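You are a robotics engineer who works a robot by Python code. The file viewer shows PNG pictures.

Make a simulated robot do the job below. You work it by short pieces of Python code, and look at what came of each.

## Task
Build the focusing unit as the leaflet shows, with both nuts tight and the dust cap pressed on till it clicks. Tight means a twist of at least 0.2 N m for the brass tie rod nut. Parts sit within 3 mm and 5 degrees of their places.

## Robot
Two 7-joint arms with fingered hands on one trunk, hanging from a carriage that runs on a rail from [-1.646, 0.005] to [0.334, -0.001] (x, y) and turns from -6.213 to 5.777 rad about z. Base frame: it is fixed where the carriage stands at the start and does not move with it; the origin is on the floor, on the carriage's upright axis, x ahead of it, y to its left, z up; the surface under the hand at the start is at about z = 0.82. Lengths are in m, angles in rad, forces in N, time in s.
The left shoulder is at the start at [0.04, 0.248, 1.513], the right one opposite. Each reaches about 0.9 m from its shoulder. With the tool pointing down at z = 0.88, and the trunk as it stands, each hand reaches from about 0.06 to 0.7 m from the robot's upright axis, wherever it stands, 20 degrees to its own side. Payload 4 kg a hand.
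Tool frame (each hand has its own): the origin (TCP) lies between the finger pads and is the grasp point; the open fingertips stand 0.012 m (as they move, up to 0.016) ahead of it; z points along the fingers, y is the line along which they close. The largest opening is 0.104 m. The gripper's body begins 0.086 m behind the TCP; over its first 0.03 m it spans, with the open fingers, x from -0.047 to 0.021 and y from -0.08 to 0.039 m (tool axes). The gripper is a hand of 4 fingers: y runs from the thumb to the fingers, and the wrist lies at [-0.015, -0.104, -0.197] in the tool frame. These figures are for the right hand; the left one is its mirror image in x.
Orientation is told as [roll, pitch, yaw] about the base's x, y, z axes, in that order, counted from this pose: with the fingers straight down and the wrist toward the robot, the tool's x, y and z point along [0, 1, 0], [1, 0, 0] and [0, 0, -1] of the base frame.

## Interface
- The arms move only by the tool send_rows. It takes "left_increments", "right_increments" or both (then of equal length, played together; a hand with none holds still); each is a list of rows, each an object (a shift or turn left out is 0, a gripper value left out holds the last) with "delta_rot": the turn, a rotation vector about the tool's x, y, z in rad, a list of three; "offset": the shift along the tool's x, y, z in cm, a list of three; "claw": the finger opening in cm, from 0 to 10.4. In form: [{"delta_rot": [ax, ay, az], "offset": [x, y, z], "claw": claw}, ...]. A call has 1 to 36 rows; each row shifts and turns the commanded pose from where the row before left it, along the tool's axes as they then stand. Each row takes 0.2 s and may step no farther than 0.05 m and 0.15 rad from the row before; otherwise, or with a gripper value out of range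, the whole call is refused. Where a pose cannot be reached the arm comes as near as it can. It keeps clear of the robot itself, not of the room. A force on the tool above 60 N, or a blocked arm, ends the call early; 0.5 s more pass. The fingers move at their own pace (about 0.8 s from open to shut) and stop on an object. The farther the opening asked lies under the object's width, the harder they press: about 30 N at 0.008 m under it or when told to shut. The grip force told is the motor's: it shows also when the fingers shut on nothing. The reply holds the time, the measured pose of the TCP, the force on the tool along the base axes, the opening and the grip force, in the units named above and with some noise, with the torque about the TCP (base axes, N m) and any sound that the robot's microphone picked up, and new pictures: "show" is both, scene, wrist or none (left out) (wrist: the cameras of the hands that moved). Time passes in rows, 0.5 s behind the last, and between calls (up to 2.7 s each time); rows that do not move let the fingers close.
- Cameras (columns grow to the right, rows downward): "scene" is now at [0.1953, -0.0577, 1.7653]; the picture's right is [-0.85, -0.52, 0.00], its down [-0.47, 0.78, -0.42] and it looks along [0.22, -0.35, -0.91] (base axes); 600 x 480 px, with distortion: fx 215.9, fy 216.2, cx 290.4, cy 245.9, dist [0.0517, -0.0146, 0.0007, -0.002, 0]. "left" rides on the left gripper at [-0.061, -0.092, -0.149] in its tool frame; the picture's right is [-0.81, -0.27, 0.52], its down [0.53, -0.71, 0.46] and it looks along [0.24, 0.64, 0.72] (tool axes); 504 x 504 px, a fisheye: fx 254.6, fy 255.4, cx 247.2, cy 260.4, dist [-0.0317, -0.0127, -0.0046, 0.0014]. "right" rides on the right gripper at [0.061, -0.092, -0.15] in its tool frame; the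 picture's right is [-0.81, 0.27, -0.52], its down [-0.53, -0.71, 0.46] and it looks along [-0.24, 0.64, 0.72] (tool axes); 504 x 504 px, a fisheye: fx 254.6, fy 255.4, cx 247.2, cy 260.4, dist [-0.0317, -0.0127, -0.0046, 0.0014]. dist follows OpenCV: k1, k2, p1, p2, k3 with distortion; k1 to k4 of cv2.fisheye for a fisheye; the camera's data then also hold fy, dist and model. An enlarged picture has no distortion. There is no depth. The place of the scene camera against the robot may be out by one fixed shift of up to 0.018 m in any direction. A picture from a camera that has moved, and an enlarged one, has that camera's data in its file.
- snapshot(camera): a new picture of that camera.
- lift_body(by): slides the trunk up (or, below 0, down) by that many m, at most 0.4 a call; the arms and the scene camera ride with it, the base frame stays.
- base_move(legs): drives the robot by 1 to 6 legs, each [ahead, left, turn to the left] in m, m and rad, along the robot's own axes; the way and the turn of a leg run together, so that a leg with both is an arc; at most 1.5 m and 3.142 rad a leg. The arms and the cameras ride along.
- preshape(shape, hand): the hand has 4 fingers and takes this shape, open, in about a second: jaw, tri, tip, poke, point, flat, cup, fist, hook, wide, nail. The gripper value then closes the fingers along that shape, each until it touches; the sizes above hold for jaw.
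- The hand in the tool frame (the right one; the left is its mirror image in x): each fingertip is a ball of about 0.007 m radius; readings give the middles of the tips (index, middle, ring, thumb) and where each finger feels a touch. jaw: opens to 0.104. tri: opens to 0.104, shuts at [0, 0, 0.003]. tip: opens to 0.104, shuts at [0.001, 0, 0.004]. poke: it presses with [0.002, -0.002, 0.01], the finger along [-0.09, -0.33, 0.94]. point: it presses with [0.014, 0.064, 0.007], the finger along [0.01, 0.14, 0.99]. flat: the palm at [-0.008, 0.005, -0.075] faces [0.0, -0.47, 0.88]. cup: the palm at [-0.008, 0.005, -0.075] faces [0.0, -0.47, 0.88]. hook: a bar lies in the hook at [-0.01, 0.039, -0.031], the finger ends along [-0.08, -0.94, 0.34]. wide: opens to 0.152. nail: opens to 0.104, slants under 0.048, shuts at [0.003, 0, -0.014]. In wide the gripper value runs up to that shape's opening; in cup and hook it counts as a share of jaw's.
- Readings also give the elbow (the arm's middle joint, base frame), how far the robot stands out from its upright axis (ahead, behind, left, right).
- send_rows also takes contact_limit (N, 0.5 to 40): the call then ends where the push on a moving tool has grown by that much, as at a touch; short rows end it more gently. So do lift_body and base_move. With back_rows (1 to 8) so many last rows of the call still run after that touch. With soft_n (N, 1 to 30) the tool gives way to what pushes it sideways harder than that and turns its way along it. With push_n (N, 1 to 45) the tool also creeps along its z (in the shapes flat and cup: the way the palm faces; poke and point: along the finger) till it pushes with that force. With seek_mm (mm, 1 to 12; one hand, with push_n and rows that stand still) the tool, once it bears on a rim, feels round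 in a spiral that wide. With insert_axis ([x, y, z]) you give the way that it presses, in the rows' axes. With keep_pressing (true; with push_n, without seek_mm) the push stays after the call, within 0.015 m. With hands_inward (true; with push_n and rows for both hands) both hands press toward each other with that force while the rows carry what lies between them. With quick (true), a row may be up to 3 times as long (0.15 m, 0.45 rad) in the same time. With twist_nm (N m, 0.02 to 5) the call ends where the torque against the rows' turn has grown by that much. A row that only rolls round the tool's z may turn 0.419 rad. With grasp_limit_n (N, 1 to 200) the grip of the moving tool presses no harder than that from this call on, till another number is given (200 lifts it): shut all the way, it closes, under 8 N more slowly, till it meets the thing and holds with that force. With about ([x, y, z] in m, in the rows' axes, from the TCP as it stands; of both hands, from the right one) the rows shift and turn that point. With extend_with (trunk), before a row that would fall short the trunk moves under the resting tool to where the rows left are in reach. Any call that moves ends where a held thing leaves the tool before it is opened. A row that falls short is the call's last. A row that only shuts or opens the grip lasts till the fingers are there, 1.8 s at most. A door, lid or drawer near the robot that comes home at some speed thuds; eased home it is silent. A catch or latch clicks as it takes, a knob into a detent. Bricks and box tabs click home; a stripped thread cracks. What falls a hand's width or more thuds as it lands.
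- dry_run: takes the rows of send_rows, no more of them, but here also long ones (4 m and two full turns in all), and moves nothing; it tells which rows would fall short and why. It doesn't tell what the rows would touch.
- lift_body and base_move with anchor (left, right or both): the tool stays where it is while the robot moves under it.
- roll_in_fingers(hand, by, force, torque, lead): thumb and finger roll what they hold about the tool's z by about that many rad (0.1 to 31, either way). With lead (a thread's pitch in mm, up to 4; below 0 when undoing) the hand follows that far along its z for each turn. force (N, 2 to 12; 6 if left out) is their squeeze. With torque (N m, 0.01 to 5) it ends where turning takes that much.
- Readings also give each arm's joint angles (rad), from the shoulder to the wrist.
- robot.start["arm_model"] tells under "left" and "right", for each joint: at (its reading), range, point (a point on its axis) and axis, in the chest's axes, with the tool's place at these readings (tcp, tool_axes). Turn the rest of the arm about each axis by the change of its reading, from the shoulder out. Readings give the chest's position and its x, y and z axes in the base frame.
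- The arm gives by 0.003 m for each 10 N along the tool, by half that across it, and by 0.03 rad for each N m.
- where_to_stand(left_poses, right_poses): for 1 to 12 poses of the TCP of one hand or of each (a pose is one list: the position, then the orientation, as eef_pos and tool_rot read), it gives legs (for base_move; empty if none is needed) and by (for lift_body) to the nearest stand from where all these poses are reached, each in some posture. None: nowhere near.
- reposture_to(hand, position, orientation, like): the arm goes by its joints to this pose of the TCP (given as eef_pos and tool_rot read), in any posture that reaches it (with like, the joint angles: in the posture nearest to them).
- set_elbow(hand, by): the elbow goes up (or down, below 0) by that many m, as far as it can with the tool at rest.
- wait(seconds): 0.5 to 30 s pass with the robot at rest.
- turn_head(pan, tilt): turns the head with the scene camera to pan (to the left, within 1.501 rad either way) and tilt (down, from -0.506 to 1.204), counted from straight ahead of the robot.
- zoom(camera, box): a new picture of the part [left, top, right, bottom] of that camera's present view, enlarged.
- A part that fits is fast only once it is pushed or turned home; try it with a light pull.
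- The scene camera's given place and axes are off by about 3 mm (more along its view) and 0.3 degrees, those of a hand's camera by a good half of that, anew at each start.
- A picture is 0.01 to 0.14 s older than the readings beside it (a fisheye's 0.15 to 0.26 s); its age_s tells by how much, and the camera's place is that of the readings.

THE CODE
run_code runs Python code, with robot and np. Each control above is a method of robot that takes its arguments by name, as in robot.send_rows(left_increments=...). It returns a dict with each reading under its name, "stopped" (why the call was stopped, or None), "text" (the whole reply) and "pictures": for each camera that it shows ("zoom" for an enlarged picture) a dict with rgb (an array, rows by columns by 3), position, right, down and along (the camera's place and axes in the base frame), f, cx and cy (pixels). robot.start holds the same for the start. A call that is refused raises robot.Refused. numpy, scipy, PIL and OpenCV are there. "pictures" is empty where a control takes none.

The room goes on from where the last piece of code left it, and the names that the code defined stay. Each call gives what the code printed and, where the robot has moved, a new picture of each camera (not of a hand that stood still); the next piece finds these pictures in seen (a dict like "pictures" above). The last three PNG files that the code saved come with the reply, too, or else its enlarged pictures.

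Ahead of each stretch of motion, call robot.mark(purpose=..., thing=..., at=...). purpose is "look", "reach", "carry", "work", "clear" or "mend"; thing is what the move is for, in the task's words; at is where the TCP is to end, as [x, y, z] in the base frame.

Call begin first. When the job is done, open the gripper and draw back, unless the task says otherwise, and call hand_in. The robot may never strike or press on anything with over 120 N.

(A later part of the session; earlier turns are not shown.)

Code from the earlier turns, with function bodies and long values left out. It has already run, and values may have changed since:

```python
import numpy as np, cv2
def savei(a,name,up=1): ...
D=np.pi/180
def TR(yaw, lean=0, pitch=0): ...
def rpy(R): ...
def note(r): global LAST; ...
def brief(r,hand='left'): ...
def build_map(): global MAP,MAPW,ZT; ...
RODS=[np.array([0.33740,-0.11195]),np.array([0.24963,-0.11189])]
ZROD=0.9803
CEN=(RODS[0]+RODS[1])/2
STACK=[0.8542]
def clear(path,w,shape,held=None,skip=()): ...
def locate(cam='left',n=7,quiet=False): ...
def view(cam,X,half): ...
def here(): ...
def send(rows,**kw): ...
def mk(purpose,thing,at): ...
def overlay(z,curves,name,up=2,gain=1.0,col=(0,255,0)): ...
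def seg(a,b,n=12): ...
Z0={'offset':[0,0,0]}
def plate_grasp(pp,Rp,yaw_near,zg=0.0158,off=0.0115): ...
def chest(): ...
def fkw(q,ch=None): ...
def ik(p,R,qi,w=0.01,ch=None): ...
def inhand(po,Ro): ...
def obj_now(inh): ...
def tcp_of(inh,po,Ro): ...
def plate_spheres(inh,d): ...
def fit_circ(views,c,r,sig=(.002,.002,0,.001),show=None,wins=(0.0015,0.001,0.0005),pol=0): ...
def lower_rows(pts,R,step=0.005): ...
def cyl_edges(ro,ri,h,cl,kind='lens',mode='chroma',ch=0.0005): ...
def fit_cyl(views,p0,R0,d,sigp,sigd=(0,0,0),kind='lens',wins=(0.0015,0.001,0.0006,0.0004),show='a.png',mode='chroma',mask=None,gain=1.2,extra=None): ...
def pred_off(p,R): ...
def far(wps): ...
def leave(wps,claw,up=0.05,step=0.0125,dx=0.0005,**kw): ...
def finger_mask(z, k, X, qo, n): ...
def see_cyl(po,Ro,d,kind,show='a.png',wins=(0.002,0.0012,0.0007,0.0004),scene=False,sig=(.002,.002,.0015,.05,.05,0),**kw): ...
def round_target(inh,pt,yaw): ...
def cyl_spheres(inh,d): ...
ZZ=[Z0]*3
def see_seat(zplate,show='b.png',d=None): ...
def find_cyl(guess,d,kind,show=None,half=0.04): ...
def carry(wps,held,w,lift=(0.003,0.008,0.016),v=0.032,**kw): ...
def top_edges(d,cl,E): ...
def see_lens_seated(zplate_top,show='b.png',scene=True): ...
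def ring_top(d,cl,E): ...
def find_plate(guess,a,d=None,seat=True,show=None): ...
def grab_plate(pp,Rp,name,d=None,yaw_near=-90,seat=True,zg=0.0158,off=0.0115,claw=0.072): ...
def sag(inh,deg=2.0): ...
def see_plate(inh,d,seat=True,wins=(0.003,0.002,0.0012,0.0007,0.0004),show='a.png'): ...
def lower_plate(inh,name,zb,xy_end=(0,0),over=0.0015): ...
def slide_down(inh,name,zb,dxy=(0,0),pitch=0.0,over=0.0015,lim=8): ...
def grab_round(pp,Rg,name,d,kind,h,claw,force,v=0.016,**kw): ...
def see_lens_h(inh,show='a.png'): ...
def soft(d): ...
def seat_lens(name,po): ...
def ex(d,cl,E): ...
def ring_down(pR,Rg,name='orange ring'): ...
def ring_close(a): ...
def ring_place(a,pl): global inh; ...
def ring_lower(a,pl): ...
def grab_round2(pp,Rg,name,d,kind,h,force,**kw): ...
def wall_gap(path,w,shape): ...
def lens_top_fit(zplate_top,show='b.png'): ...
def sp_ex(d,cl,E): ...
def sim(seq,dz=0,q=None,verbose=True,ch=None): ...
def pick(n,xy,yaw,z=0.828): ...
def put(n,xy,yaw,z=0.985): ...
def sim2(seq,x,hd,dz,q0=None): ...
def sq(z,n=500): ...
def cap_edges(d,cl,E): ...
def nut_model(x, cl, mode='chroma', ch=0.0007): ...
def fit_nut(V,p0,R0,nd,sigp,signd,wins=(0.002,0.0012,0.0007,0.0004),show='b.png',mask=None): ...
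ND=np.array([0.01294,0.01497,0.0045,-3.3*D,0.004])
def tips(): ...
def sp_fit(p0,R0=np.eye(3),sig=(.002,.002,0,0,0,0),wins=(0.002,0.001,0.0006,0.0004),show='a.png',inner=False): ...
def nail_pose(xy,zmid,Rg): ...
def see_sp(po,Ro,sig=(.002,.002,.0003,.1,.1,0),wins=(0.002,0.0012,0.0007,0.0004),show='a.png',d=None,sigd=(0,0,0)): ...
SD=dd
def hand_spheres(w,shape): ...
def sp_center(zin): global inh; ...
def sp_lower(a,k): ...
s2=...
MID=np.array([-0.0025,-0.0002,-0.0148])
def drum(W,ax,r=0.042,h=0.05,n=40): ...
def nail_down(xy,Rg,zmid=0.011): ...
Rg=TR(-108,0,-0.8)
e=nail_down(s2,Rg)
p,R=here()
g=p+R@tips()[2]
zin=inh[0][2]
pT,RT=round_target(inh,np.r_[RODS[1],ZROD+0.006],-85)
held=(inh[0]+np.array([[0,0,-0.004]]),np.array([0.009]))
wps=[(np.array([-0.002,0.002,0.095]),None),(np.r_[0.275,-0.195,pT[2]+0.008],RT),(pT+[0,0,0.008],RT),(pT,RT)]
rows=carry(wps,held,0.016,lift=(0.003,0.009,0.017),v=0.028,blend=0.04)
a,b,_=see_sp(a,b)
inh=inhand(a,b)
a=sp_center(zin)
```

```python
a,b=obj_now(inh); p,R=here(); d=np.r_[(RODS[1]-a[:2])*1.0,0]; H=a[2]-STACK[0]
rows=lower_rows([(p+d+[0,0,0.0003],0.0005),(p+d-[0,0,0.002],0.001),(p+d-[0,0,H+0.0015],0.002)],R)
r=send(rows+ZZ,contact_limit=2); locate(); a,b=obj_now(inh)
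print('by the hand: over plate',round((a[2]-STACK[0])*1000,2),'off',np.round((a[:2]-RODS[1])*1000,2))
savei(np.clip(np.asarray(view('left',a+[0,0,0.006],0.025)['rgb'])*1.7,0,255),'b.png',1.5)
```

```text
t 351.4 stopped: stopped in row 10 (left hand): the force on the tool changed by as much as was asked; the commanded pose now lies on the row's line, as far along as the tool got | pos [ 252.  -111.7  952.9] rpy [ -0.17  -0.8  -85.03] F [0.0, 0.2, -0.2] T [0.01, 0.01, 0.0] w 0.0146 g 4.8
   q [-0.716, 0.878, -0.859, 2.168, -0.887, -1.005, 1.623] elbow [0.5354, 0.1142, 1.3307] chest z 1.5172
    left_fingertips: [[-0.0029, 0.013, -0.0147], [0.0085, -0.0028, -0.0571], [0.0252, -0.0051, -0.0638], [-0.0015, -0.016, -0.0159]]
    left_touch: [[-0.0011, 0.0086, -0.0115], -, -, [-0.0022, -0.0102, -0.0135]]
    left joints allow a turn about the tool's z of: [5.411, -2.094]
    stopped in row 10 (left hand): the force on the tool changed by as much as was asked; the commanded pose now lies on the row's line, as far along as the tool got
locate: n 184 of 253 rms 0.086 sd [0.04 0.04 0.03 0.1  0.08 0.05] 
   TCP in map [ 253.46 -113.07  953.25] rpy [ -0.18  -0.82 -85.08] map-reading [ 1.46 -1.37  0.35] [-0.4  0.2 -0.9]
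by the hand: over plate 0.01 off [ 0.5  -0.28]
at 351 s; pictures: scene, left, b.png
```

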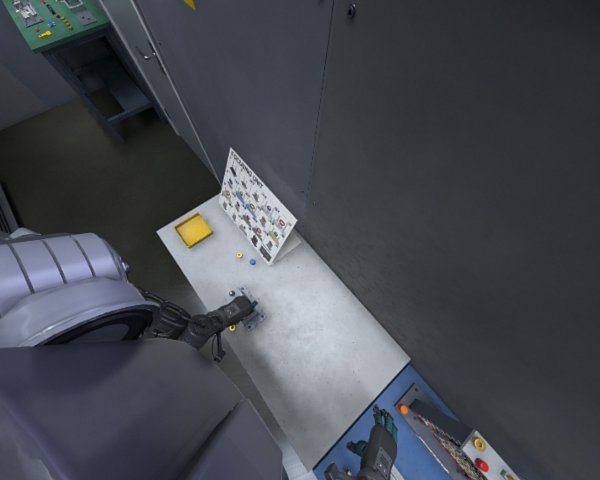

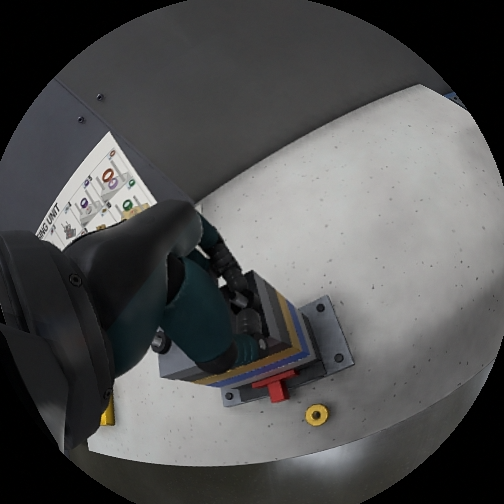

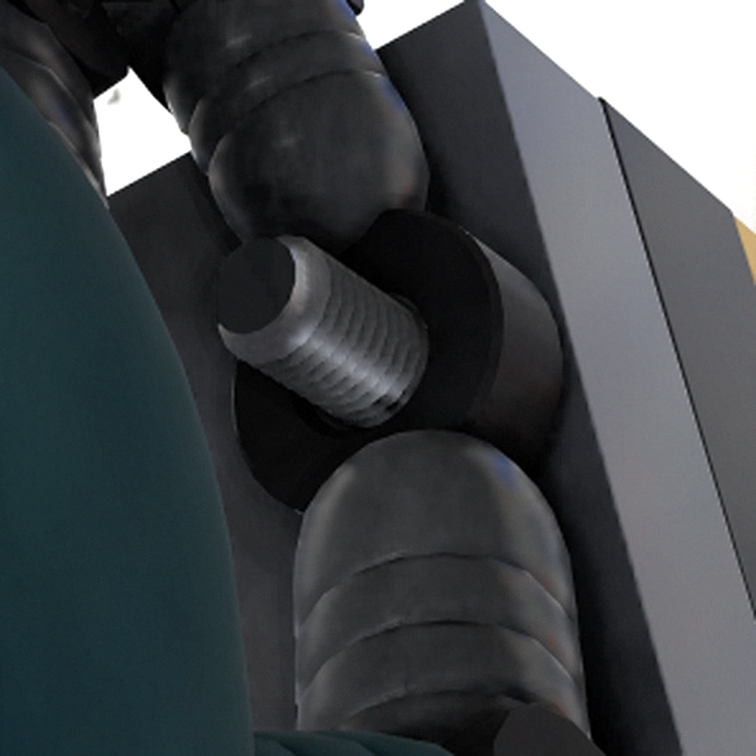

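```python
g=np.array([0.2629,-0.028,ZT]); zn=view('left',g+[0,0,0.009],0.02)
best=None
for ph in (0,15):
    nd=ND.copy(); nd[3]=ph*D
    n1,_,nd1=fit_nut([zn],g,np.eye(3),nd,[.003,.003,0,0,0,0],[0,0,0,.3,0],wins=(0.003,0.002,0.0012,0.0007,0.0004),show='a.png')
zh=view('left',[0.285,-0.06,0.84],0.05)
box=lambda x0,x1,y0,y1,z:[seg([x0,y0,z],[x1,y0,z],12),seg([x1,y0,z],[x1,y1,z],12),seg([x1,y1,z],[x0,y1,z],12),seg([x0,y1,z],[x0,y0,z],12)]
overlay(zh,box(0.285,0.302,-0.075,-0.052,0.85),'b.png',up=1.6,gain=1.3)
for yaw in range(-30,31,10):
    Rg=TR(yaw); pg=nail_pose(n1,ZT+0.0105,Rg); C,Rr=hand_spheres(0.036,'nail'); Wd=pg+C@Rg.T
    lo=np.array([0.284,-0.085,0.83]); hi=np.array([0.303,-0.05,0.853]); dh=(np.linalg.norm(Wd-np.clip(Wd,lo,hi),axis=1)-Rr).min()
    print(yaw,clear([(pg+[0,0,0.15],Rg),(pg,Rg)],0.036,'nail'),'handle',round(dh*1000,1))
```

```text
fit: n 31 median mm 0.048 inl 1.0
nut [262.79 -27.71 820.56] tilt [0. 0.] sd [0.04 0.06 0.   0.   0.  ] dims [12.94 14.97  4.5 ] phase 3.5
fit: n 22 median mm 0.038 inl 1.0
nut [262.74 -27.92 820.56] tilt [0. 0.] sd [0.04 0.04 0.   0.   0.  ] dims [12.94 14.97  4.5 ] phase 2.8
-30 {'stack': (np.float64(22.0), 0.5, 27), 'table': (np.float64(3.2), 1.0, 29)} handle -7.3
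-20 {'stack': (np.float64(28.1), 0.75, 19), 'table': (np.float64(3.2), 1.0, 29)} handle -0.7
-10 {'stack': (np.float64(31.4), 0.75, 19), 'table': (np.float64(3.2), 1.0, 29)} handle 6.4
0 {'stack': (np.float64(34.9), 0.75, 10), 'table': (np.float64(3.2), 1.0, 29)} handle 13.6
10 {'stack': (np.float64(30.3), 1.0, 7), 'table': (np.float64(3.2), 1.0, 29)} handle 20.0
20 {'rodB': (np.float64(28.1), 1.0, 2), 'stack': (np.float64(23.9), 1.0, 2), 'table': (np.float64(3.2), 1.0, 29)} handle 24.3
30 {'rodB': (np.float64(14.2), 1.0, 2), 'stack': (np.float64(8.4), 1.0, 2), 'table': (np.float64(3.2), 1.0, 29)} handle 28.4
at 351 s; pictures: a.png, b.png
```

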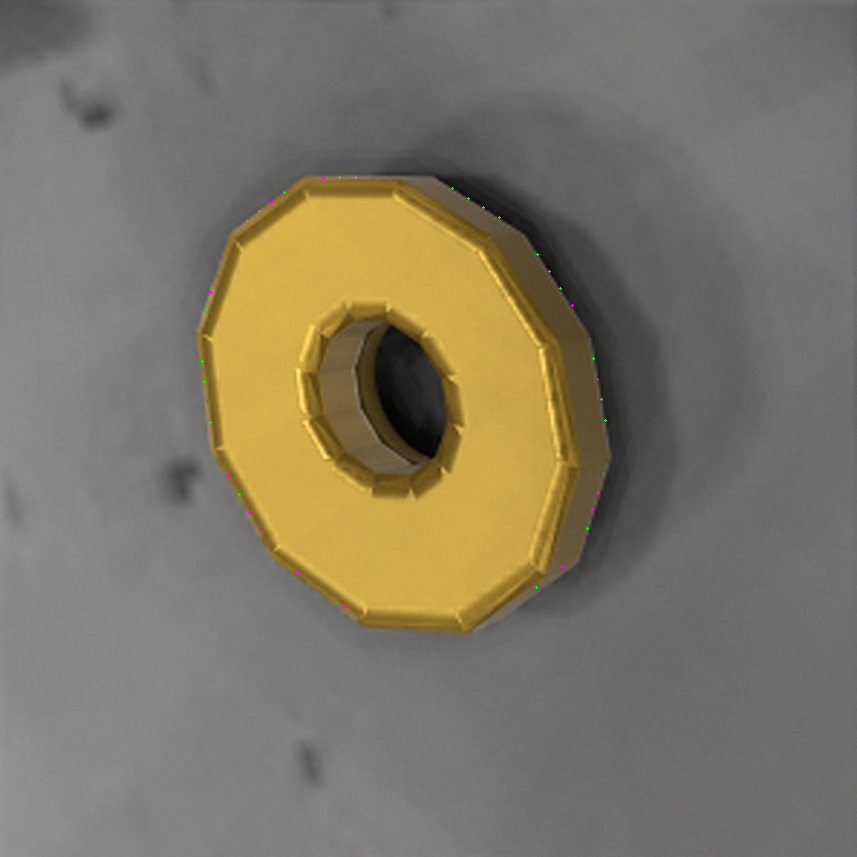

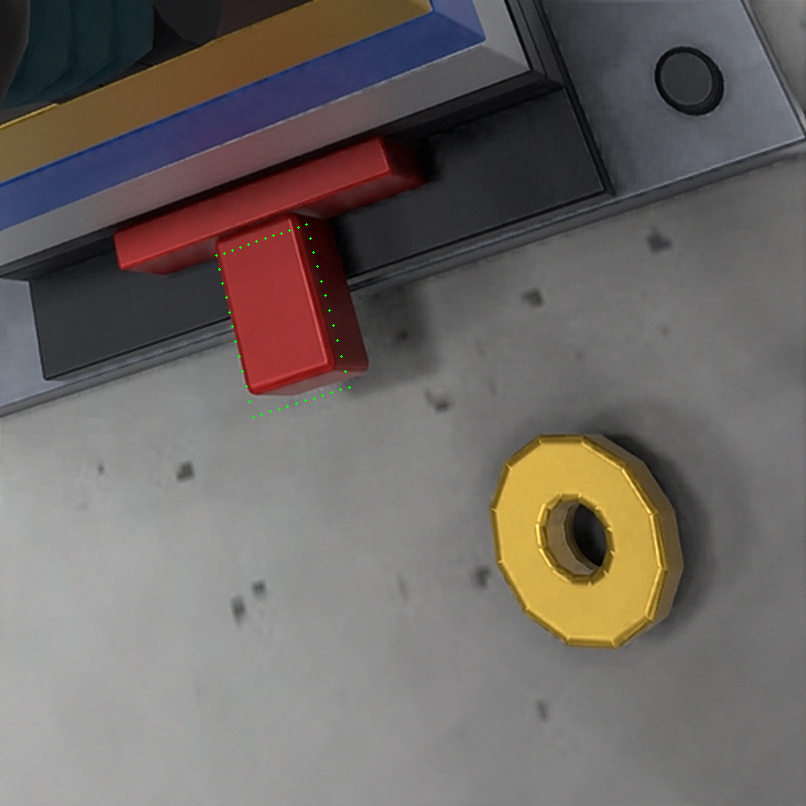

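```python
Rg=TR(-12,0,-0.8); pg=nail_pose(n1,ZT+0.036,Rg)
rows=leave([(np.array([0.002,0.012,0.042]),None),(np.r_[pg[0]-0.002,-0.025,0.975],TR(-35)),(pg+[0,0.002,0.065],Rg),(pg,Rg)],0.036,up=0.03,dx=0,blend=0.03)
print(robot.dry_run(left_increments=rows+[{'offset':[0,0,2.7]}])['text'][:100])
```

```text
rows 19 {'rodA': (np.float64(39.8), 0.0, 34), 'rodB': (np.float64(6.5), 0.0, 31), 'stack': (np.float64(0.9), 0.0, 25), 'table': (np.float64(28.5), 17.0, 25)} every row is in reach
every row is in reach
left fingertips at the last pose, as now bent (base frame): [[0.275, -0.031, 0
at 351 s; pictures: scene
```

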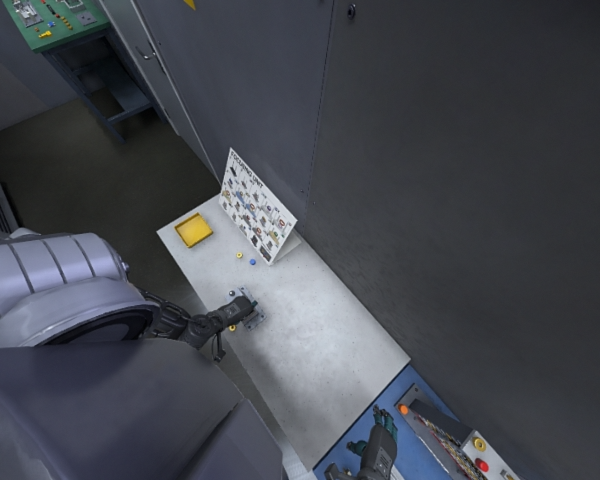

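```python
mk('clear','spacer',[0.255,-0.10,0.995]); r=send(rows[:5])
mk('reach','brass nut',nail_pose(n1,ZT+0.0105,Rg)); r=send(rows[5:]+[Z0,Z0]); locate()
zn=view('left',n1+[0,0,0.009],0.022)
n1b,_,nd1=fit_nut([zn],n1,np.eye(3),nd1,[.002,.002,0,0,0,0],[0,0,0,.1,0],wins=(0.002,0.0012,0.0007,0.0004),show='a.png',mask=finger_mask)
p,R=here(); print('mid - nut',np.round((p+R@MID-n1b)*1000,2))
z=view('scene',[*CEN,0.96],0.07); savei(np.clip(np.asarray(z['rgb'])*1.2,0,255),'b.png',1.3)
```

```text
t 353.4 stopped: None | pos [ 252.2 -110.9  982.3] rpy [ -0.17  -0.8  -85.03] F [-0.2, 1.0, 0.2] T [0.01, -0.01, 0.01] w 0.0387 g 0.0
   q [-0.756, 0.929, -0.845, 2.271, -0.871, -1.052, 1.595] elbow [0.5462, 0.116, 1.3477] chest z 1.5172
    left_fingertips: [[-0.0024, 0.0254, -0.0145], [0.0077, -0.0033, -0.0481], [0.0251, -0.0068, -0.0551], [-0.0025, -0.0258, -0.0155]]
    left joints allow a turn about the tool's z of: [1.396, -2.094]
t 356.7 stopped: None | pos [262.  -25.1 841.8] rpy [ -0.23  -0.74 -12.03] F [-0.1, 0.3, -0.2] T [0.01, 0.0, -0.03] w 0.0387 g 0.1
   q [-0.761, 0.283, -0.689, 1.658, -0.88, -1.395, 2.438] elbow [0.3673, 0.1788, 1.2688] chest z 1.5168
    left_mean force: [0.04, 0.17, -0.07]
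    left_fingertips: [[-0.0024, 0.0254, -0.0145], [0.0077, -0.0033, -0.0481], [0.0251, -0.0068, -0.0551], [-0.0025, -0.0258, -0.0155]]
    left joints allow a turn about the tool's z of: [3.316, -1.222]
locate: n 61 of 77 rms 0.057 sd [0.03 0.06 0.06 0.13 0.12 0.12] 
   TCP in map [262.43 -26.32 842.09] rpy [ -0.14  -0.74 -12.09] map-reading [ 0.43 -1.22  0.29] [ 1.5 -0.2 -1. ]
fit: n 34 median mm 0.02 inl 1.0
nut [262.94 -27.81 820.56] tilt [0. 0.] sd [0.03 0.04 0.   0.   0.  ] dims [12.94 14.97  4.5 ] phase 2.4
mid - nut [-1.41 -0.84 36.33]
at 357 s; pictures: scene, left, a.png, b.png
```

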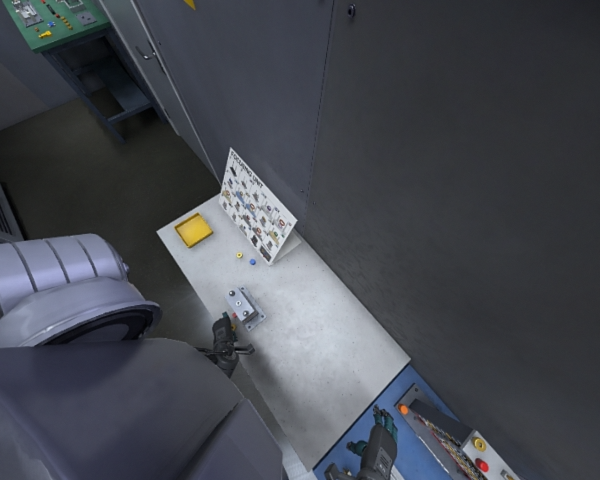

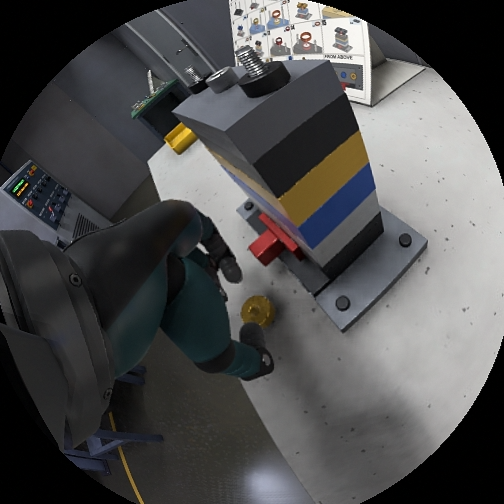

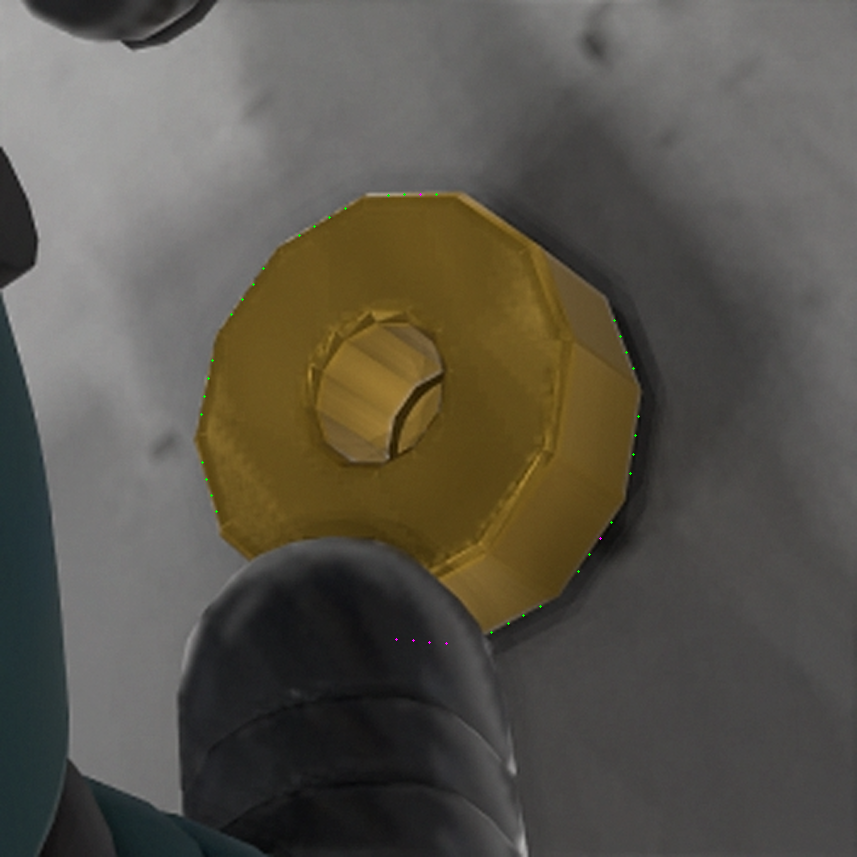

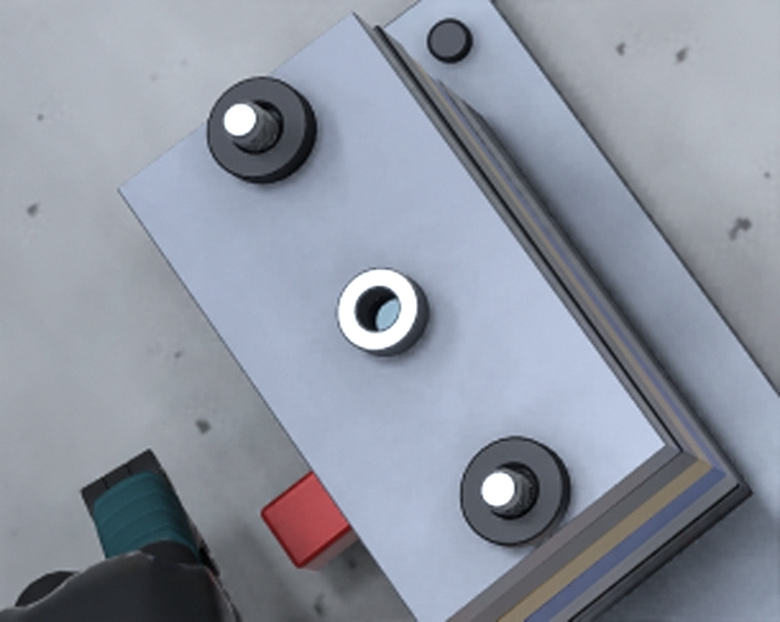

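```python
n1=n1b
e=nail_down(n1,Rg,0.011)
p,R=here(); c=np.r_[-e[:2]*0.7,np.clip(0.0108-e[2],-0.003,0.001)]
r=send([{'offset':list(R.T@c*100)},Z0,{'claw':0.0},Z0,Z0],grasp_limit_n=8); locate()
def see_nut(po,Ro,nd,sig=(.002,.002,0,.08,.08,0),sph=0.15,wins=(0.002,0.0012,0.0007,0.0004),show='a.png'):
    zn=view('left',po+Ro@[0,0,0.009],0.022); p,R=here(); t0,t3,_=tips(); cam=zn['position']
    caps=[(p+R@t,p+R@(t+[0,s*0.02,-0.014])) for t,s in ((t0,1),(t3,-1))]
    def mask(z,k,X,qo,n):
        ok=np.ones(len(X),bool); d=X-cam; L=np.linalg.norm(d,axis=1); d=d/L[:,None]
        for A,B in caps:
            for t in np.linspace(0,1,6):
                c=A+(B-A)*t-cam; s=d@c; ok&=~(np.linalg.norm(c-s[:,None]*d,axis=1)<0.0088)
        return ok&finger_mask(z,k,X,qo,n)
    return fit_nut([zn],po,Ro,nd,list(sig),[0,0,0,sph,0],wins=wins,show=show,mask=mask)
p,R=here(); g=p+R@tips()[2]; print('mid height',round((g[2]-ZT)*1000,2)); g[2]=ZT
a,b,nd1=see_nut(g,np.eye(3),nd1); inh=inhand(a,b); zin=inh[0][2]; print('in hand',np.round(inh[0]*1000,2))
```

```text
t 358.2 stopped: None | pos [263.7 -24.7 816.6] rpy [ -0.23  -0.74 -12.03] F [0.1, -1.3, 0.1] T [0.0, -0.03, 0.0] w 0.0387 g 0.0
   q [-0.719, 0.257, -0.684, 1.552, -0.881, -1.344, 2.475] elbow [0.3608, 0.1685, 1.2615] chest z 1.5168
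    left_mean force: [-0.17, -0.78, -0.15]
    left_fingertips: [[-0.0024, 0.0254, -0.0145], [0.0077, -0.0033, -0.0481], [0.0251, -0.0068, -0.0551], [-0.0025, -0.0258, -0.0155]]
    left joints allow a turn about the tool's z of: [3.491, -1.396]
locate: n 36 of 42 rms 0.065 sd [0.12 0.11 0.11 0.48 0.16 0.18] 
   TCP in map [264.56 -24.9  816.78] rpy [ -0.16  -0.77 -12.14] map-reading [ 0.86 -0.2   0.18] [ 1.1 -0.6 -1.8]
mid - part [ 0.71  0.58 11.02]
t 360.6 stopped: None | pos [263.1 -25.3 816.1] rpy [ -0.11  -0.74 -12.03] F [0.2, 0.2, 0.5] T [0.0, 0.01, -0.01] w 0.0179 g 7.7
   q [-0.717, 0.255, -0.684, 1.546, -0.881, -1.342, 2.477] elbow [0.36, 0.1663, 1.2607] chest z 1.5168
    left_mean force: [-0.08, 0.31, -0.02]
    left_fingertips: [[-0.0036, 0.0163, -0.0134], [0.0075, -0.0045, -0.0551], [0.0254, -0.0058, -0.063], [-0.0025, -0.0177, -0.0151]]
    left_touch: [[-0.0026, 0.011, -0.014], -, -, [-0.0024, -0.0132, -0.015]]
    left joints allow a turn about the tool's z of: [3.491, -1.396]
locate: n 53 of 67 rms 0.065 sd [0.03 0.07 0.05 0.2  0.1  0.14] 
   TCP in map [264.32 -24.78 816.13] rpy [ -0.11  -0.73 -12.12] map-reading [1.22 0.52 0.03] [ 0.1  0.3 -1.5]
mid height 9.81
fit: n 14 median mm 0.009 inl 1.0
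nut [262.94 -28.12 820.56] tilt [-0.34  0.48] sd [ 0.27  0.39  0.   38.99 25.78] dims [12.94 14.97  4.5 ] phase -1.0
in hand [-3.56 -0.59 -4.43]
at 361 s; pictures: scene, left, a.png
```

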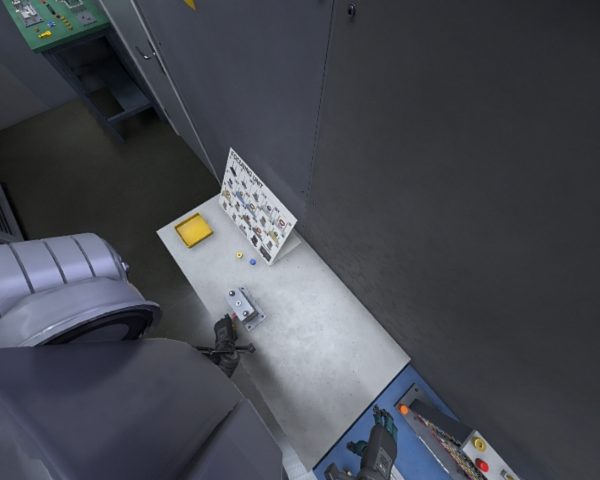

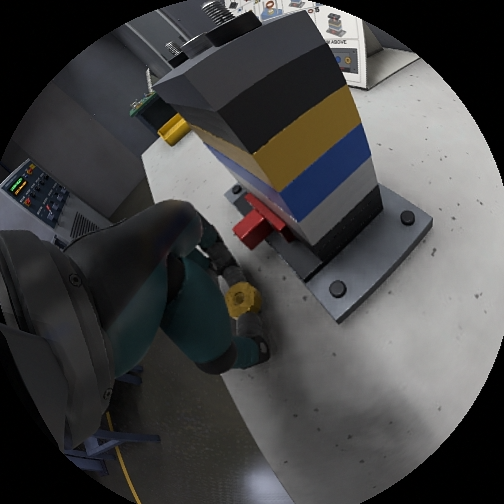

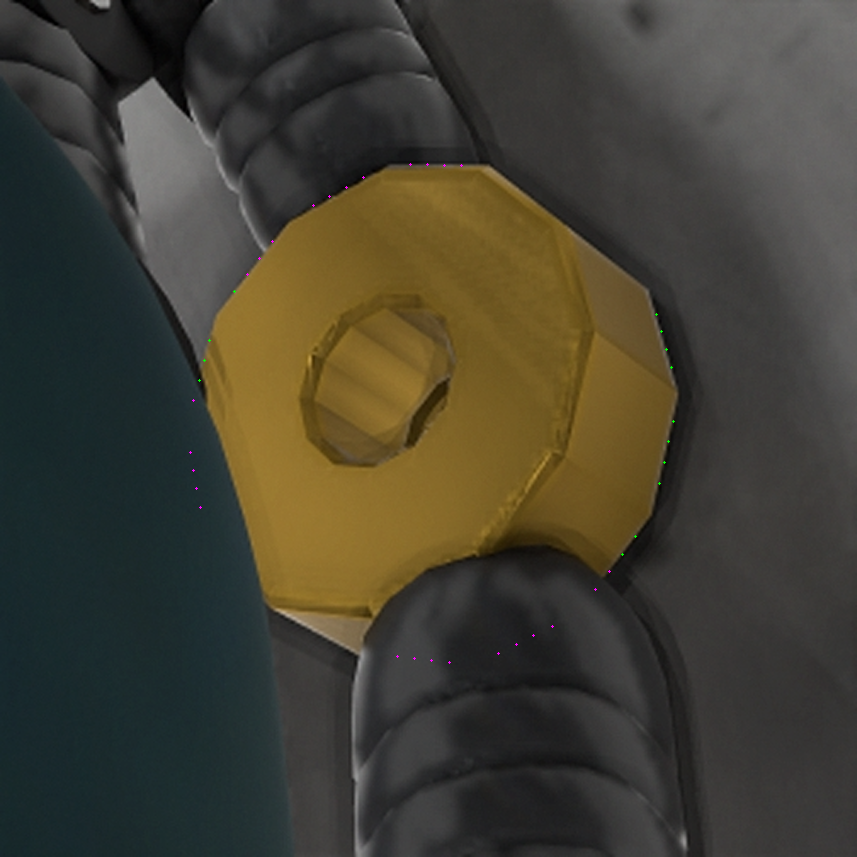

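```python
def see_nut(po,Ro,nd,sig=(.002,.002,0,.08,.08,0),sph=0.15,wins=(0.002,0.0012,0.0007,0.0004),show='a.png'):
    zn=view('left',po+Ro@[0,0,0.009],0.022); p,R=here(); t0,t3,_=tips(); cam=zn['position']
    A,B=p+R@t3,p+R@(t3+[0,-0.02,-0.014])
    def mask(z,k,X,qo,n):
        ok=np.ones(len(X),bool); d=X-cam; L=np.linalg.norm(d,axis=1); d=d/L[:,None]
        for t in np.linspace(0,1,6):
            c=A+(B-A)*t-cam; s=d@c; ok&=~(np.linalg.norm(c-s[:,None]*d,axis=1)<0.0088)
        return ok&finger_mask(z,k,X,qo,n)
    return fit_nut([zn],po,Ro,nd,list(sig),[0,0,0,sph,0],wins=wins,show=show,mask=mask)
a,b,nd1=see_nut(a,np.eye(3),nd1,sig=(.002,.002,0,0.005,0.005,0),show=None); inh=inhand(a,np.eye(3)); print('in hand',np.round(inh[0]*1000,2))
pT,RT=round_target(inh,np.r_[RODS[1],ZROD+0.007],-70); held=(inh[0]+np.array([[0,0,-0.008]]),np.array([0.012]))
wps=[(np.array([-0.001,0.002,0.10]),None),(np.r_[0.258,-0.05,pT[2]+0.01],TR(-45)),(pT+[0,0,0.009],RT),(pT,RT)]
rows=carry(wps,held,0.02,lift=(0.003,0.009,0.017),v=0.028,blend=0.03)
mk('carry','brass nut',pT); r=send(rows); locate()
a,b=obj_now(inh); a,b,nd1=see_nut(a,b,nd1); inh=inhand(a,b); print('in hand',np.round(inh[0]*1000,2),'nut - rod tip',np.round((a-np.r_[RODS[1],ZROD])*1000,2))
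```

```text
fit: n 24 median mm 0.018 inl 0.96
nut [262.87 -28.03 820.56] tilt [-0.03 -0.02] sd [0.05 0.07 0.   4.85 4.43] dims [12.94 14.97  4.5 ] phase -0.7
in hand [-3.48 -0.67 -4.43]
rows 19 {'rodB': (np.float64(-0.7), 16.0, 36), 'stack': (np.float64(23.7), 16.0, 36), 'table': (np.float64(-4.0), 0.0, 36)} every row is in reach
t 364.5 stopped: None | pos [ 251.8 -110.5  981.5] rpy [  0.11  -0.23 -69.79] F [-0.1, -0.1, -0.9] T [0.02, 0.01, 0.01] w 0.0178 g 7.9
   q [-0.77, 0.803, -0.833, 2.253, -0.876, -1.218, 1.693] elbow [0.5188, 0.1382, 1.3301] chest z 1.5173
    left_mean force: [-0.15, 0.19, -0.65]
    left_fingertips: [[-0.0036, 0.0163, -0.0134], [0.0087, -0.0024, -0.0591], [0.0249, -0.0047, -0.0653], [-0.0025, -0.0177, -0.0151]]
    left_touch: [[-0.003, 0.0111, -0.0138], -, -, [-0.0021, -0.0129, -0.0153]]
    left joints allow a turn about the tool's z of: [1.571, -1.92]
locate: n 165 of 206 rms 0.063 sd [0.04 0.04 0.04 0.11 0.09 0.06] 
   TCP in map [ 254.23 -111.77  982.36] rpy [  0.14  -0.32 -69.92] map-reading [ 2.43 -1.27  0.86] [-1.3 -0.9 -2.3]
fit: n 24 median mm 0.013 inl 1.0
nut [ 250.6  -112.14  986.78] tilt [-0.28 -1.73] sd [ 0.13  0.14  0.   19.77 13.45] dims [12.94 14.97  4.5 ] phase -0.6
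in hand [-3.53 -0.87 -4.44] nut - rod tip [ 0.97 -0.25  6.48]
at 365 s; pictures: scene, left, a.png
```

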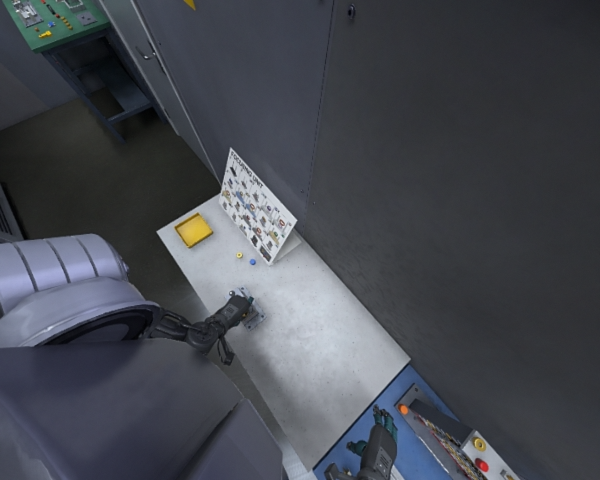

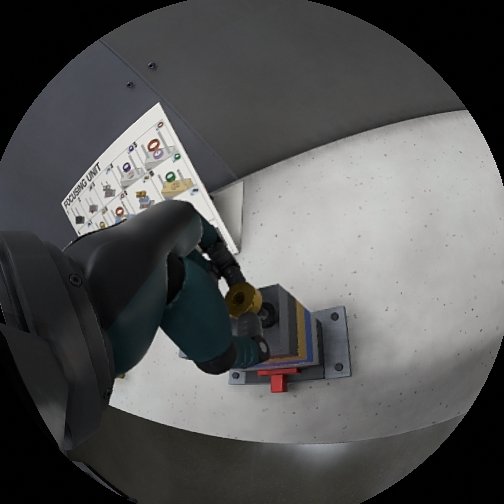

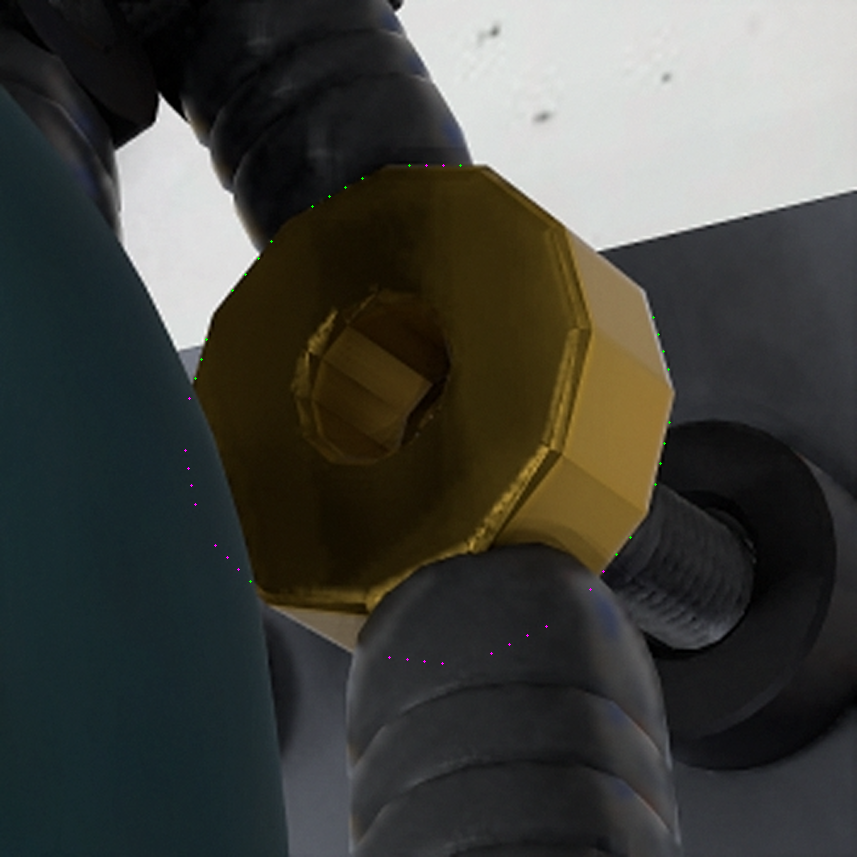

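```python
def nut_lower(a,k):
    p,R=here(); d=np.r_[(RODS[k]-a[:2])*0.8,0]; h=a[2]-ZROD
    mk('carry','brass nut',p+d-[0,0,h+0.002])
    r=send(lower_rows([(p+d-[0,0,h-0.0015],0.0017)],R)+ZZ); locate(); a,b=obj_now(inh); print('nut - rod tip',np.round((a-np.r_[RODS[k],ZROD])*1000,2))
    p,R=here(); d=np.r_[(RODS[k]-a[:2])*0.7,0]; h=a[2]-ZROD
    r=send(lower_rows([(p+d-[0,0,0.0005],0.001),(p+d-[0,0,h+0.012],0.001)],R)+ZZ,contact_limit=2.5); locate(); a,b=obj_now(inh)
    print('by the hand: nut - rod tip',np.round((a-np.r_[RODS[k],ZROD])*1000,2)); return a,b
a,b=nut_lower(a,1)
a,b,nd1=see_nut(a,b,nd1); print('seen: nut - rod tip',np.round((a-np.r_[RODS[1],ZROD])*1000,2))
```

```text
t 365.8 stopped: None | pos [ 251.1 -110.3  978.1] rpy [  0.11  -0.23 -69.79] F [0.2, -0.4, -1.0] T [-0.04, -0.01, -0.01] w 0.0178 g 8.0
   q [-0.766, 0.794, -0.836, 2.236, -0.881, -1.211, 1.698] elbow [0.5147, 0.1348, 1.3278] chest z 1.5173
    left_mean force: [-0.21, -0.33, -0.53]
    left_fingertips: [[-0.0036, 0.0163, -0.0134], [0.0087, -0.0024, -0.0591], [0.0249, -0.0047, -0.0653], [-0.0025, -0.0177, -0.0151]]
    left_touch: [[-0.0033, 0.0098, -0.0143], -, -, [-0.0025, -0.0133, -0.0156]]
    left joints allow a turn about the tool's z of: [1.571, -1.92]
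locate: n 169 of 214 rms 0.055 sd [0.04 0.04 0.03 0.1  0.09 0.06] 
   TCP in map [ 253.59 -110.59  977.39] rpy [  0.13  -0.31 -69.86] map-reading [ 2.49 -0.29 -0.71] [-1.2 -0.7 -1.2]
nut - rod tip [0.33 0.92 1.51]
t 369.0 stopped: stopped in row 14 (left hand): the force on the tool changed by as much as was asked; the commanded pose now lies on the row's line, as far along as the tool got | pos [ 251.4 -110.9  967.9] rpy [  0.17  -0.4  -69.96] F [0.4, 2.1, 0.6] T [-0.01, -0.02, 0.02] w 0.0178 g 8.2
   q [-0.744, 0.789, -0.85, 2.203, -0.88, -1.203, 1.716] elbow [0.5119, 0.1329, 1.3238] chest z 1.5168
    left_fingertips: [[-0.0036, 0.0163, -0.0134], [0.0087, -0.0024, -0.0591], [0.0249, -0.0047, -0.0653], [-0.0025, -0.0177, -0.0151]]
    left_touch: [[-0.0028, 0.0115, -0.0136], -, -, [-0.0018, -0.013, -0.0151]]
    left joints allow a turn about the tool's z of: [5.76, -1.92]
    stopped in row 14 (left hand): the force on the tool changed by as much as was asked; the commanded pose now lies on the row's line, as far along as the tool got
locate: n 166 of 210 rms 0.06 sd [0.04 0.04 0.03 0.1  0.09 0.06] 
   TCP in map [ 253.46 -111.19  968.08] rpy [  0.11  -0.37 -69.86] map-reading [ 2.06 -0.29  0.18] [0.2 1.2 1.8]
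by the hand: nut - rod tip [ 0.2   0.33 -7.79]
fit: n 23 median mm 0.014 inl 1.0
nut [ 249.9  -111.88  972.51] tilt [0.01 0.27] sd [ 0.14  0.16  0.   20.41 14.43] dims [12.94 14.97  4.5 ] phase -1.2
seen: nut - rod tip [ 0.27  0.01 -7.79]
at 369 s; pictures: scene, left, a.png
```

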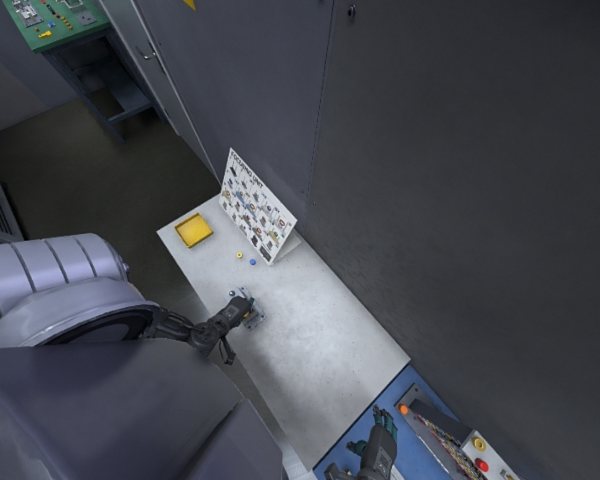

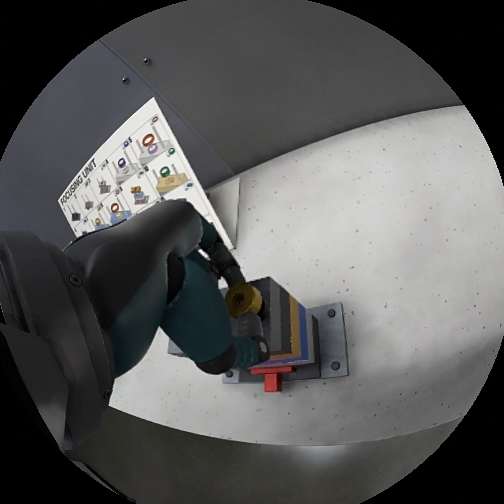

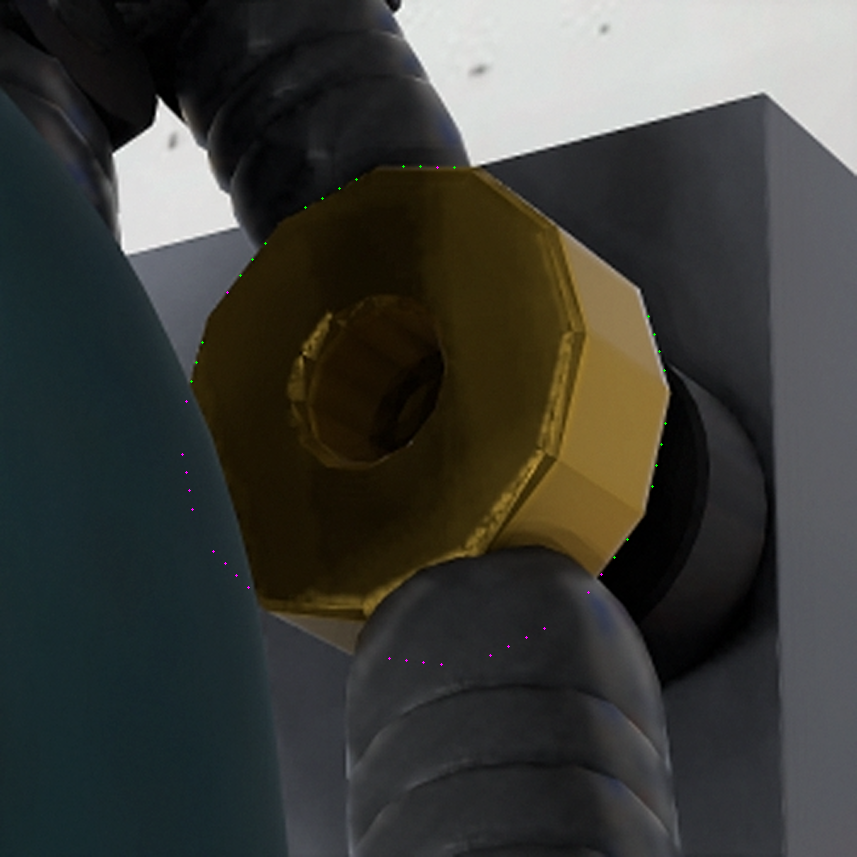

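```python
p,R=here(); mk('work','brass nut',p-[0,0,0.0048])
r=robot.roll_in_fingers(hand='left',by=6.3,force=6,torque=0.1,lead=1.25); note(r); print(r['text']); locate()
def nut_height(k,zguess,ph0,show='a.png'):
    best=None
    for ph in (ph0,ph0+15*D):
        nd=ND.copy(); nd[3]=ph
        a,b,nd=see_nut(np.r_[RODS[k],zguess],np.eye(3),nd,sig=(.0003,.0003,.003,0.005,0.005,0),sph=0.3,wins=(0.003,0.002,0.0012,0.0007,0.0004),show=show)
    print('gap to the spacer mm',round((a[2]-(STACK[0]+SD[2]))*1000,2)); return a,nd
a,nd=nut_height(1,0.9713,0)
```

```text
time_s: 393.4
left_eef_pos: [0.2503, -0.1102, 0.9662]
left_tool_rot: [0.003, -0.007, -1.221]
left_force: [-1.1, 0.2, 0.4]
left_torque: [0.0, 0.01, 0.0]
left_width: 0.0259
left_gripper_force: 0.0
left_shape: nail
left_fingertips: [[-0.004, 0.0213, -0.0127], [0.0081, -0.0032, -0.0502], [0.025, -0.0061, -0.0588], [-0.0004, -0.0208, -0.0153]]
left_joint angles: [-0.74, 0.784, -0.85, 2.199, -0.88, -1.201, 1.714]
left_elbow: [0.5124, 0.1333, 1.3233]
right_eef_pos: [-0.2036, -0.2026, 1.0214]
right_tool_rot: [-0.001, -0.001, -1.524]
right_force: [0.1, 0.2, 0.6]
right_torque: [0.0, 0.03, 0.0]
right_width: 0.1037
right_gripper_force: 0.1
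right_shape: jaw
right_fingertips: [[0.006, 0.0586, 0.0031], [-0.0107, 0.0588, 0.004], [-0.0276, 0.0586, 0.0008], [-0.0005, -0.0585, 0.0012]]
right_joint angles: [-1.148, 0.211, 0.063, 2.4, 0.028, -0.611, 0.197]
right_elbow: [-0.2694, 0.2208, 1.3598]
trunk travel left (down, up): [-0.639, 0.124]
robot x, y, heading: [0.0576, 0.0037, -1.518]
stands out: [0.271, 0.307, 0.54, 0.378]
chest position: [0.0561, -0.0003, 1.5168]
chest axes: [[0.0468, -0.9989, 0.0], [0.9989, 0.0468, 0.0], [0.0, 0.0, 1.0]]
head pan, tilt: [0.85, 1.201]
fingers rolled: 6.248
strokes: 12
locate: n 163 of 207 rms 0.07 sd [0.04 0.04 0.03 0.11 0.1  0.06] 
   TCP in map [ 252.9  -111.25  966.67] rpy [  0.17  -0.35 -69.84] map-reading [ 2.6  -1.05  0.47] [0.7 0.3 2.1]
fit: n 23 median mm 0.022 inl 1.0
nut [ 249.83 -111.84  970.9 ] tilt [0.04 0.02] sd [0.19 0.17 0.28 4.74 4.76] dims [12.94 14.97  4.5 ] phase 4.3
fit: n 28 median mm 0.032 inl 1.0
nut [ 249.82 -111.85  970.91] tilt [-0.   -0.06] sd [0.2  0.2  0.31 4.79 4.66] dims [12.94 14.97  4.5 ] phase 4.5
gap to the spacer mm 3.28
at 393 s; pictures: scene, left, a.png
```

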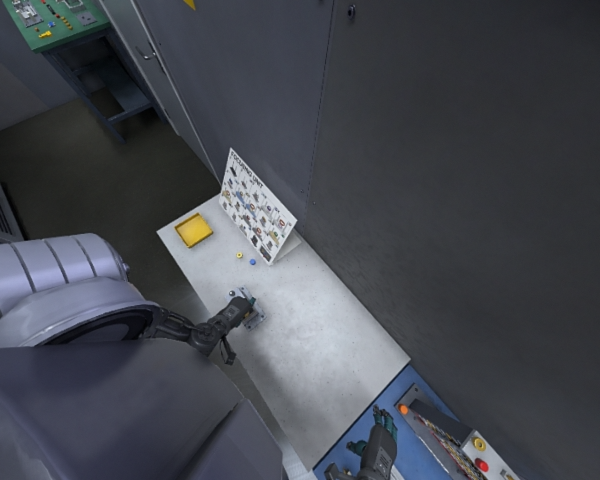

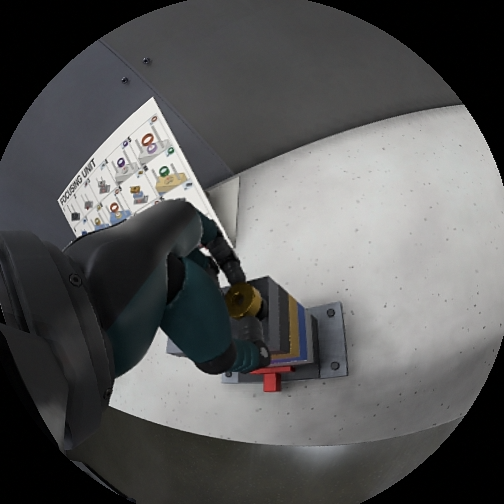

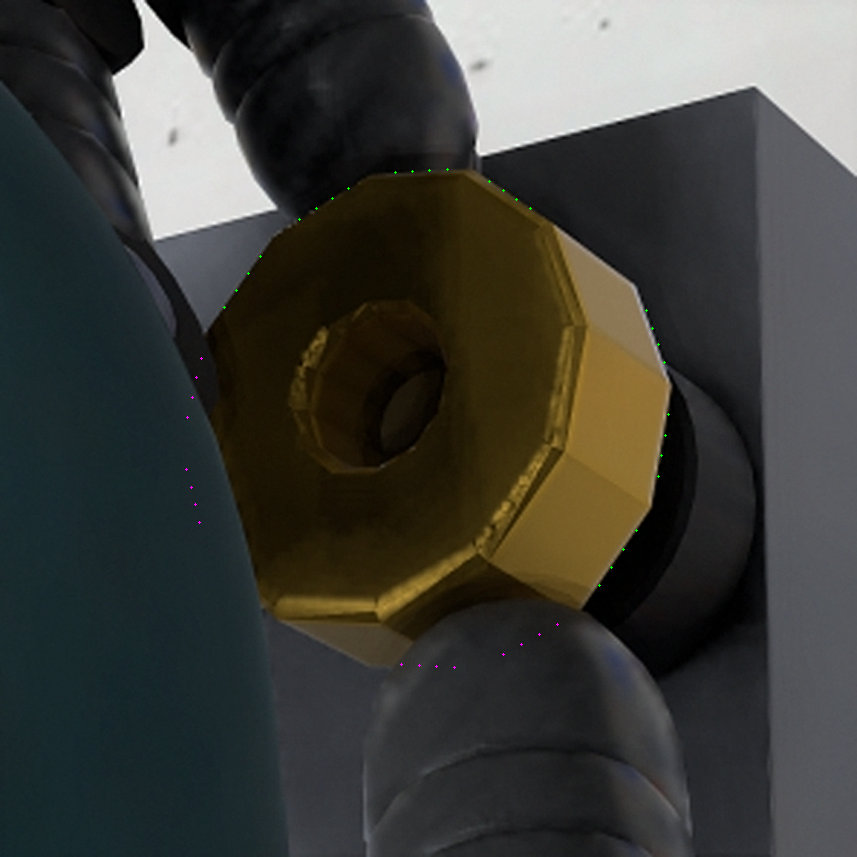

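```python
r=robot.roll_in_fingers(hand='left',by=20,force=7,torque=0.1,lead=1.35); note(r); brief(r); print(r['text'][r['text'].find('head pan'):]); locate()
a,nd=nut_height(1,0.968,0)
```

```text
t 466.0 stopped: the twist at the wrist rose to the torque asked for | pos [ 253.5 -110.1  962.5] rpy [  0.52  -0.86 -90.24] F [0.4, 0.2, 0.5] T [0.01, 0.01, 0.02] w 0.0259 g 0.0
   q [-0.705, 0.934, -0.881, 2.206, -0.878, -0.986, 1.571] elbow [0.5483, 0.1083, 1.3425] chest z 1.5168
    left_mean force: [0.18, -0.08, 0.08]
    left_fingertips: [[-0.0034, 0.0199, -0.0142], [0.009, -0.003, -0.0473], [0.0247, -0.0071, -0.0562], [-0.0029, -0.0216, -0.0141]]
    fingers rolled: 16.284
    strokes: 30
    stopped: the twist at the wrist rose to the torque asked for
head pan, tilt: [0.85, 1.201]
fingers rolled: 16.284
strokes: 30
stopped: the twist at the wrist rose to the torque asked for
locate: n 199 of 270 rms 0.097 sd [0.04 0.04 0.03 0.1  0.07 0.05] 
   TCP in map [ 253.66 -111.73  963.82] rpy [  0.55  -0.88 -90.23] map-reading [ 0.16 -1.63  1.32] [-0.4 -0.6  0.1]
fit: n 25 median mm 0.019 inl 0.96
nut [ 249.8  -111.91  967.3 ] tilt [ 0.03 -0.03] sd [0.12 0.2  0.25 4.52 4.85] dims [12.94 14.97  4.5 ] phase 9.6
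fit: n 22 median mm 0.017 inl 1.0
nut [ 249.79 -111.89  967.33] tilt [ 0.06 -0.04] sd [0.12 0.23 0.28 4.58 5.09] dims [12.94 14.97  4.5 ] phase 9.5
gap to the spacer mm -0.3
at 466 s; pictures: scene, left, a.png
```

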